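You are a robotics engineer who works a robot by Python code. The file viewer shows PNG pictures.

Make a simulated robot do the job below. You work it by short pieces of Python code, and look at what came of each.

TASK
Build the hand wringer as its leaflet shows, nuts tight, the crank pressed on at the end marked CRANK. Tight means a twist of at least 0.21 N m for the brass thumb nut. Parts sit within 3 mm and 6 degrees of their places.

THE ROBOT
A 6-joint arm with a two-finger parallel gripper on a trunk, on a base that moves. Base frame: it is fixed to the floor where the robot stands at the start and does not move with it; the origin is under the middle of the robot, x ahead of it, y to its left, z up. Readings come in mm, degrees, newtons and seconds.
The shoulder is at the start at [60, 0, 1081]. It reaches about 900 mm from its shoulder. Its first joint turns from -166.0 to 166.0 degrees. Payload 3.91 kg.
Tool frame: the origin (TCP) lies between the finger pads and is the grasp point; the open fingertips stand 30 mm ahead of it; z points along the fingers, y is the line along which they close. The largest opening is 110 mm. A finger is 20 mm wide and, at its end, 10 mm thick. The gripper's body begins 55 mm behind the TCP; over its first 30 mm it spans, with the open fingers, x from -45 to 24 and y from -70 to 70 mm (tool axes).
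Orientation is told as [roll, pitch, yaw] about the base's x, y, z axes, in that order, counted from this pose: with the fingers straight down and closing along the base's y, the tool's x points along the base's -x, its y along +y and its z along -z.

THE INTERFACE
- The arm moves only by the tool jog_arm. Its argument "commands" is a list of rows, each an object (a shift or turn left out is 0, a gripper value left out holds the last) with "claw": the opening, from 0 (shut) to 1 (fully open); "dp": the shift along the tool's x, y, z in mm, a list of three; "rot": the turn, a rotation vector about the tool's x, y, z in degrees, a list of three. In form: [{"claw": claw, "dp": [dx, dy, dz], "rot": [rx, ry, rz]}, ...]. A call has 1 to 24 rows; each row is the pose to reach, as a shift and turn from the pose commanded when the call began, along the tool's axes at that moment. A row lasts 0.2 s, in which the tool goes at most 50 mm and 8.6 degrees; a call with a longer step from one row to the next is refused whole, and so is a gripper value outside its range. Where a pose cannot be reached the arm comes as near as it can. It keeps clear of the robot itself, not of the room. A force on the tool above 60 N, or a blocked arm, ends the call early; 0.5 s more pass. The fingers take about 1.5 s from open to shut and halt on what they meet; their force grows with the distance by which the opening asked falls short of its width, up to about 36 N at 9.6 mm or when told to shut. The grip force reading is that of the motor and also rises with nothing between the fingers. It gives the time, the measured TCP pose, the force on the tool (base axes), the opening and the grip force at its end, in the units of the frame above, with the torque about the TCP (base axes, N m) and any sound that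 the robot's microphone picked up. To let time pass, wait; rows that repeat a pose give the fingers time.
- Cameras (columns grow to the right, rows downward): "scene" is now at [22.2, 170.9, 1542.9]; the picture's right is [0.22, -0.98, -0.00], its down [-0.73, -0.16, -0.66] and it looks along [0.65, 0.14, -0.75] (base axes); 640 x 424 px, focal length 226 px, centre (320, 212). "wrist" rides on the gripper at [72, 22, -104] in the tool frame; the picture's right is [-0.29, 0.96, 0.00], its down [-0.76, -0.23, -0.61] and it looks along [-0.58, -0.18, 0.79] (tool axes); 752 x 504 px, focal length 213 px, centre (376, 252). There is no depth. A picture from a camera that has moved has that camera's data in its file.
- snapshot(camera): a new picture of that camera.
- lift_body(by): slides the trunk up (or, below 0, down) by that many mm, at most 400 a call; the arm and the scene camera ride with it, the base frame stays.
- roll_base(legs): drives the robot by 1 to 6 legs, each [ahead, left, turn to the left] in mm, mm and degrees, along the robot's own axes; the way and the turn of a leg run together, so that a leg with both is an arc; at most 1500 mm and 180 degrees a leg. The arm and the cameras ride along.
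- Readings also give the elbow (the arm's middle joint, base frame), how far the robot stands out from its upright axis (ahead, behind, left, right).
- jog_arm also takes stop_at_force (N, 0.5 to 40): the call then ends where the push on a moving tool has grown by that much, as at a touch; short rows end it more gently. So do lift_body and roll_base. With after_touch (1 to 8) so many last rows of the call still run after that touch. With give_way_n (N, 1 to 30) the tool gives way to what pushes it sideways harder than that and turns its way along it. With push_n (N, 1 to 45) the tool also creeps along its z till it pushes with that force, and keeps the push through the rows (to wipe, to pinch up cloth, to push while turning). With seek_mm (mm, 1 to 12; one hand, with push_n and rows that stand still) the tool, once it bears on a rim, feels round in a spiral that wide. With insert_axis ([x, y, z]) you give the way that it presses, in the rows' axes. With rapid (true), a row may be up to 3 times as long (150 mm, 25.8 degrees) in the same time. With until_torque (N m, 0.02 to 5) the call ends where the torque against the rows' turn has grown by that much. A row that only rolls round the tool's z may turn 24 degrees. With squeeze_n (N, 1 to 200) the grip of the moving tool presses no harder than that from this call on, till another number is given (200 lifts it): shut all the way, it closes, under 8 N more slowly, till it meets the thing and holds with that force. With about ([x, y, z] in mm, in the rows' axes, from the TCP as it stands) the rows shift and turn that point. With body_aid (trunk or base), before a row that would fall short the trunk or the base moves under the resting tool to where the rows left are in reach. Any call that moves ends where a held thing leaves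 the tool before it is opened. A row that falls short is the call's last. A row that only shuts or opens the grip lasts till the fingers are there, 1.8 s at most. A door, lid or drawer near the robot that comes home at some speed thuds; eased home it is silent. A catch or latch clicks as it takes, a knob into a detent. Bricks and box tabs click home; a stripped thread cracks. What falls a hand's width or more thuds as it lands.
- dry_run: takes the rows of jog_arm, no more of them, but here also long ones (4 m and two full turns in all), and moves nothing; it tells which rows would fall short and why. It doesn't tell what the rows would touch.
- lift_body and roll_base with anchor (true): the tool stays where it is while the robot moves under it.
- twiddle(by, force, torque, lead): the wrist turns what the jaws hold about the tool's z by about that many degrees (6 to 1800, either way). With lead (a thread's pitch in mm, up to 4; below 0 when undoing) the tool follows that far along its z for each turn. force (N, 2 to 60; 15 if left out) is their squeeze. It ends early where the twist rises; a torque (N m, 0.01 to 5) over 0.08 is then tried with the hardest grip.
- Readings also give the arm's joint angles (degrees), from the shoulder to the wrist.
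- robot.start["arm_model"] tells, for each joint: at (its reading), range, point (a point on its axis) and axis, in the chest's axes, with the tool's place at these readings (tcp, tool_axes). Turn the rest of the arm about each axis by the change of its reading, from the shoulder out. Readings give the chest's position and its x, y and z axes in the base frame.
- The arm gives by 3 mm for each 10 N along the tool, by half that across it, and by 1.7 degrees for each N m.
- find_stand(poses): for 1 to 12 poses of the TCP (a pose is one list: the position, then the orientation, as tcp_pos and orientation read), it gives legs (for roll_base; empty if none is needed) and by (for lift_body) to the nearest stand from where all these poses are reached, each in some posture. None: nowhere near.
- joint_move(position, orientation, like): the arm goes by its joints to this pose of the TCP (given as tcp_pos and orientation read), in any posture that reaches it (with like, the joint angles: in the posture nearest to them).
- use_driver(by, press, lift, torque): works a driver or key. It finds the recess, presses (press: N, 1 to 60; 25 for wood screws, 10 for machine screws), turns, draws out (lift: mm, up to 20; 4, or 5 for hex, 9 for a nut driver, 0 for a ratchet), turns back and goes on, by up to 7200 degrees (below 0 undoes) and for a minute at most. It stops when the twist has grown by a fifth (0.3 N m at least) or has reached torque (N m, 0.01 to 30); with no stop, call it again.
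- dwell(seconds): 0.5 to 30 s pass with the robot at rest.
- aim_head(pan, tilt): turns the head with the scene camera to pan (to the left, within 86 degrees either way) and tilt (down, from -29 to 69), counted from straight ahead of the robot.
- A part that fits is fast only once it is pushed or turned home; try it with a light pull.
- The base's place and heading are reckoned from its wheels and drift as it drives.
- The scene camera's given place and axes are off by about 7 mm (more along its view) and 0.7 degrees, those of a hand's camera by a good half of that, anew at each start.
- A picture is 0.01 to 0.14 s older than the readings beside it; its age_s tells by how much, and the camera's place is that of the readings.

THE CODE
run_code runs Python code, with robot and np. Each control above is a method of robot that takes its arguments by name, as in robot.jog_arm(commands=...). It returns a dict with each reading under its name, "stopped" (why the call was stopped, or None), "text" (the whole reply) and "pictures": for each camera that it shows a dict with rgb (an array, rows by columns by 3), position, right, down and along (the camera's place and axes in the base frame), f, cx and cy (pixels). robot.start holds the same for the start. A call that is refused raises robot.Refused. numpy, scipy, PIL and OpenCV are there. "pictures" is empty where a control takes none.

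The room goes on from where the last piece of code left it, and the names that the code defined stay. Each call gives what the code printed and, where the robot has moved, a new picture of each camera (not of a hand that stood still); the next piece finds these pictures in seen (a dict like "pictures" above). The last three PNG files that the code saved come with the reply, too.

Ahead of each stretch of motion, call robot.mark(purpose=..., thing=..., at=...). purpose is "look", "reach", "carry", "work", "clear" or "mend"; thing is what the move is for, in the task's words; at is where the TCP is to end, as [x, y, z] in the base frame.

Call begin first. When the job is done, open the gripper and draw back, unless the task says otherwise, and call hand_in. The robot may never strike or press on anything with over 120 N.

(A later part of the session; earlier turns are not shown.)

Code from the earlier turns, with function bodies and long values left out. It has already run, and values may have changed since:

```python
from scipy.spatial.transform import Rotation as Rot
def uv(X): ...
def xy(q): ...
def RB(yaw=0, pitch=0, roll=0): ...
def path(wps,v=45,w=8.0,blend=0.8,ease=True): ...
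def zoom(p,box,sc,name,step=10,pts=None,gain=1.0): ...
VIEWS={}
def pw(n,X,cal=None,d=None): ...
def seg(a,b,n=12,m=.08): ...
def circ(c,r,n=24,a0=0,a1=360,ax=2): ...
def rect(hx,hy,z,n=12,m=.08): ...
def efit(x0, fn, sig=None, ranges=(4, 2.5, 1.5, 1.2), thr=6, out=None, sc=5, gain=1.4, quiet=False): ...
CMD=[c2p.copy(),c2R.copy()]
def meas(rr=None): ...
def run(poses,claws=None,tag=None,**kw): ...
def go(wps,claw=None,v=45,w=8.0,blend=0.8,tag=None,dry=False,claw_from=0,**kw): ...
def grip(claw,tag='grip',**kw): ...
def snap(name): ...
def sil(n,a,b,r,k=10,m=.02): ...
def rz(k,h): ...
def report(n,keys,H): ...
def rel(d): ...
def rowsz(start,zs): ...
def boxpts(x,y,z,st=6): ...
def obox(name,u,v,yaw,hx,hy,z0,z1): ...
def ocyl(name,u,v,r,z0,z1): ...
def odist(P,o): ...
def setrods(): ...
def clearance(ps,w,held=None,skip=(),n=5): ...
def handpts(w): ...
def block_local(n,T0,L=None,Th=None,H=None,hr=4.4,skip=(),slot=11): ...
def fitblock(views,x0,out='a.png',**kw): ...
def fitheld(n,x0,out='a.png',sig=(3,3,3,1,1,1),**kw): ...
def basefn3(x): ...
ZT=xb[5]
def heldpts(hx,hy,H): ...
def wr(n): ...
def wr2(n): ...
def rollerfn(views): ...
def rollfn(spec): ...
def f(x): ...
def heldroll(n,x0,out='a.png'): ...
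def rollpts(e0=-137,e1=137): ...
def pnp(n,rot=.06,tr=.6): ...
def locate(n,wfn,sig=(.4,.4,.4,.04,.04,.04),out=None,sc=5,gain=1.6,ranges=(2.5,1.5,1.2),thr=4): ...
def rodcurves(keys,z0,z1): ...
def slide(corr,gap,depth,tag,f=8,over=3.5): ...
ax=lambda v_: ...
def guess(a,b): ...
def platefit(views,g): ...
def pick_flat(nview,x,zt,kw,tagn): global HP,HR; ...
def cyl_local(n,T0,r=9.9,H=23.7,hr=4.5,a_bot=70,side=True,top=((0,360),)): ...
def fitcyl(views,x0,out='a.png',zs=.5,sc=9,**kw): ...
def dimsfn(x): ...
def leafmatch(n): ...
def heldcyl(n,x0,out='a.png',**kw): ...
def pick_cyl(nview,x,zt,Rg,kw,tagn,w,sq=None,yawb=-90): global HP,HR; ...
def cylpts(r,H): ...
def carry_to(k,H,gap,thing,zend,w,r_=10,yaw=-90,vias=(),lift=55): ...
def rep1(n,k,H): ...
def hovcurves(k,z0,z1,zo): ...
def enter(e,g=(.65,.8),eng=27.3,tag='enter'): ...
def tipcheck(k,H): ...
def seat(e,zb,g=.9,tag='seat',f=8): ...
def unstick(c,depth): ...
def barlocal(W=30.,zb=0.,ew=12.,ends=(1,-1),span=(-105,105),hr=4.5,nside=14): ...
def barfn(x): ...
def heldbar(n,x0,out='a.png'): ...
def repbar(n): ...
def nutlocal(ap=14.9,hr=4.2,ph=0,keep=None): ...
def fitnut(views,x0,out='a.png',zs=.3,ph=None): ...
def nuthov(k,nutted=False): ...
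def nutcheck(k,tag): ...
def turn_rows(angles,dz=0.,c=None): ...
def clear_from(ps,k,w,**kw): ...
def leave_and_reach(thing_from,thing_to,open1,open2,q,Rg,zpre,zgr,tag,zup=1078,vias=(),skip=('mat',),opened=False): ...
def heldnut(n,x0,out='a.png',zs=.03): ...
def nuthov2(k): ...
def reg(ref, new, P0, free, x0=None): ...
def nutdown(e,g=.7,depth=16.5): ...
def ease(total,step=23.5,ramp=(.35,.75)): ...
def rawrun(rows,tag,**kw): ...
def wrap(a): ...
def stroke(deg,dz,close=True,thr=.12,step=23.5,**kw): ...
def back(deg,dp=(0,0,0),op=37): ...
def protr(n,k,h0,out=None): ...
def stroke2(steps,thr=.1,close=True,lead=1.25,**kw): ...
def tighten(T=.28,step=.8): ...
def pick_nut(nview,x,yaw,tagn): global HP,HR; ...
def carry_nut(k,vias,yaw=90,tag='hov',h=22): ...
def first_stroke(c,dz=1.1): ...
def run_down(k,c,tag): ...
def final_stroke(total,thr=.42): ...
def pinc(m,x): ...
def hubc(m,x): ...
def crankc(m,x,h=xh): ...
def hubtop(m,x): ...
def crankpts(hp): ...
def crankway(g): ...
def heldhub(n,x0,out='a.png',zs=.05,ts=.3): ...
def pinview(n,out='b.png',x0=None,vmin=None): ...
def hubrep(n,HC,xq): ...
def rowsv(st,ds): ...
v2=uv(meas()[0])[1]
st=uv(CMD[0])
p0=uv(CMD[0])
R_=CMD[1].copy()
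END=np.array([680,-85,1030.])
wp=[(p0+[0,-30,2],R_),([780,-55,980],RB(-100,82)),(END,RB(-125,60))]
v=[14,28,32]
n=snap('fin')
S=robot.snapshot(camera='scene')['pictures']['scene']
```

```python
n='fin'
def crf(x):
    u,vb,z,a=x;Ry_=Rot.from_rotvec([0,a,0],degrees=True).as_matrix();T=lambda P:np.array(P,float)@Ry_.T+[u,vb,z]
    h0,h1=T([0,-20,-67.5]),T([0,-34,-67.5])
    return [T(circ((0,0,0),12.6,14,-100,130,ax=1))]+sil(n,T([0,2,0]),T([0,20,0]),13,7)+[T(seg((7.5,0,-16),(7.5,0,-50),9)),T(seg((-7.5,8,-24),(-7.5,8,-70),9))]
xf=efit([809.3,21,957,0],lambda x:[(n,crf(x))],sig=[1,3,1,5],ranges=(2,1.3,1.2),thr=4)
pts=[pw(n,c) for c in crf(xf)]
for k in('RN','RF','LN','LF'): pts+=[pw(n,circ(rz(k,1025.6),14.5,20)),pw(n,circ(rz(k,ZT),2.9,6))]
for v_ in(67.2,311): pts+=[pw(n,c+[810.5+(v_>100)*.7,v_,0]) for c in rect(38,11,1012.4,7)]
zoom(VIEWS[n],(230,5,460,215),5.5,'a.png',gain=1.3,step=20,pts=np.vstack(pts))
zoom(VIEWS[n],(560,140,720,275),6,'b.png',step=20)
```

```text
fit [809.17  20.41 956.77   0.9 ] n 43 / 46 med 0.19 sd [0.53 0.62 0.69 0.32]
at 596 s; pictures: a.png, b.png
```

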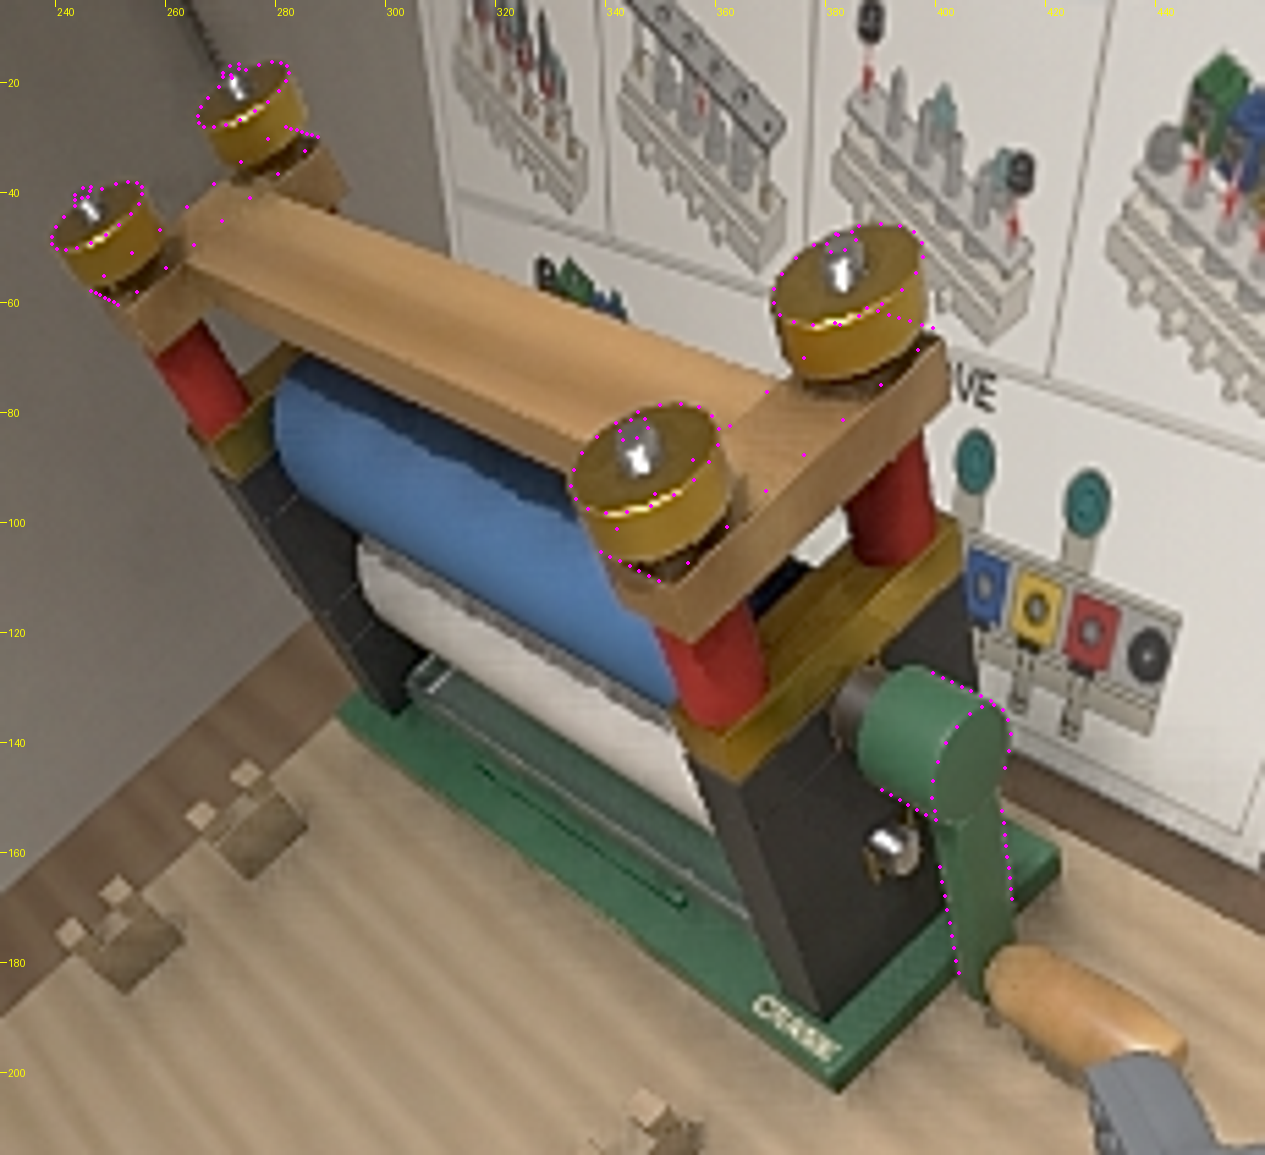

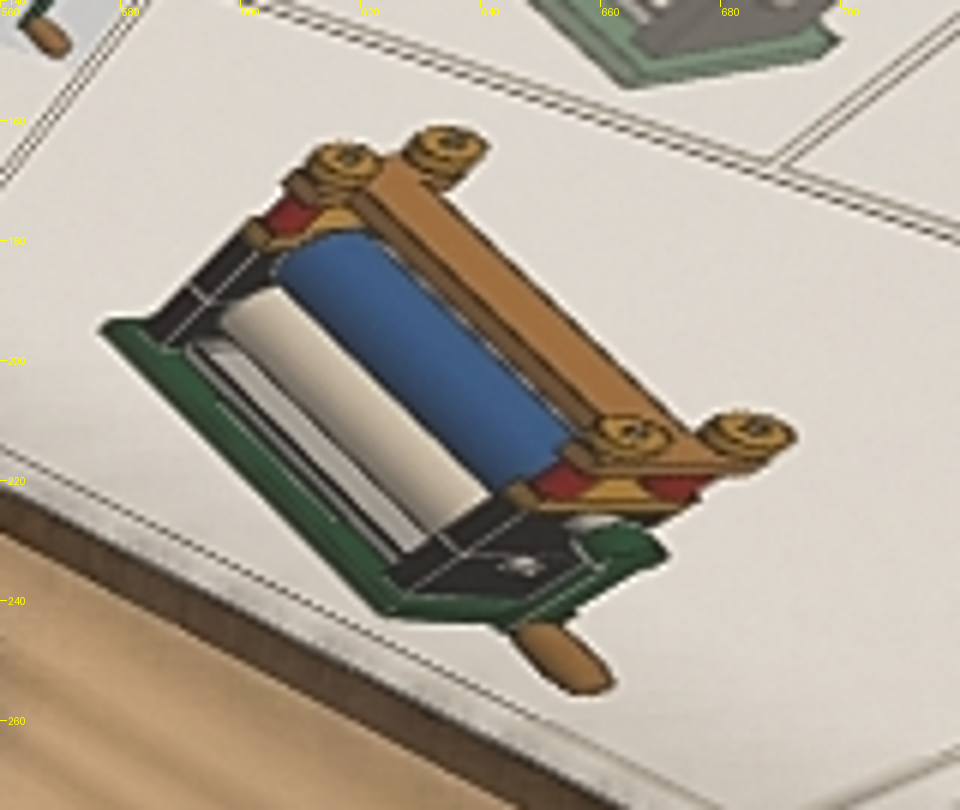

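Request:
hand_in()

```text
Handed in.
```

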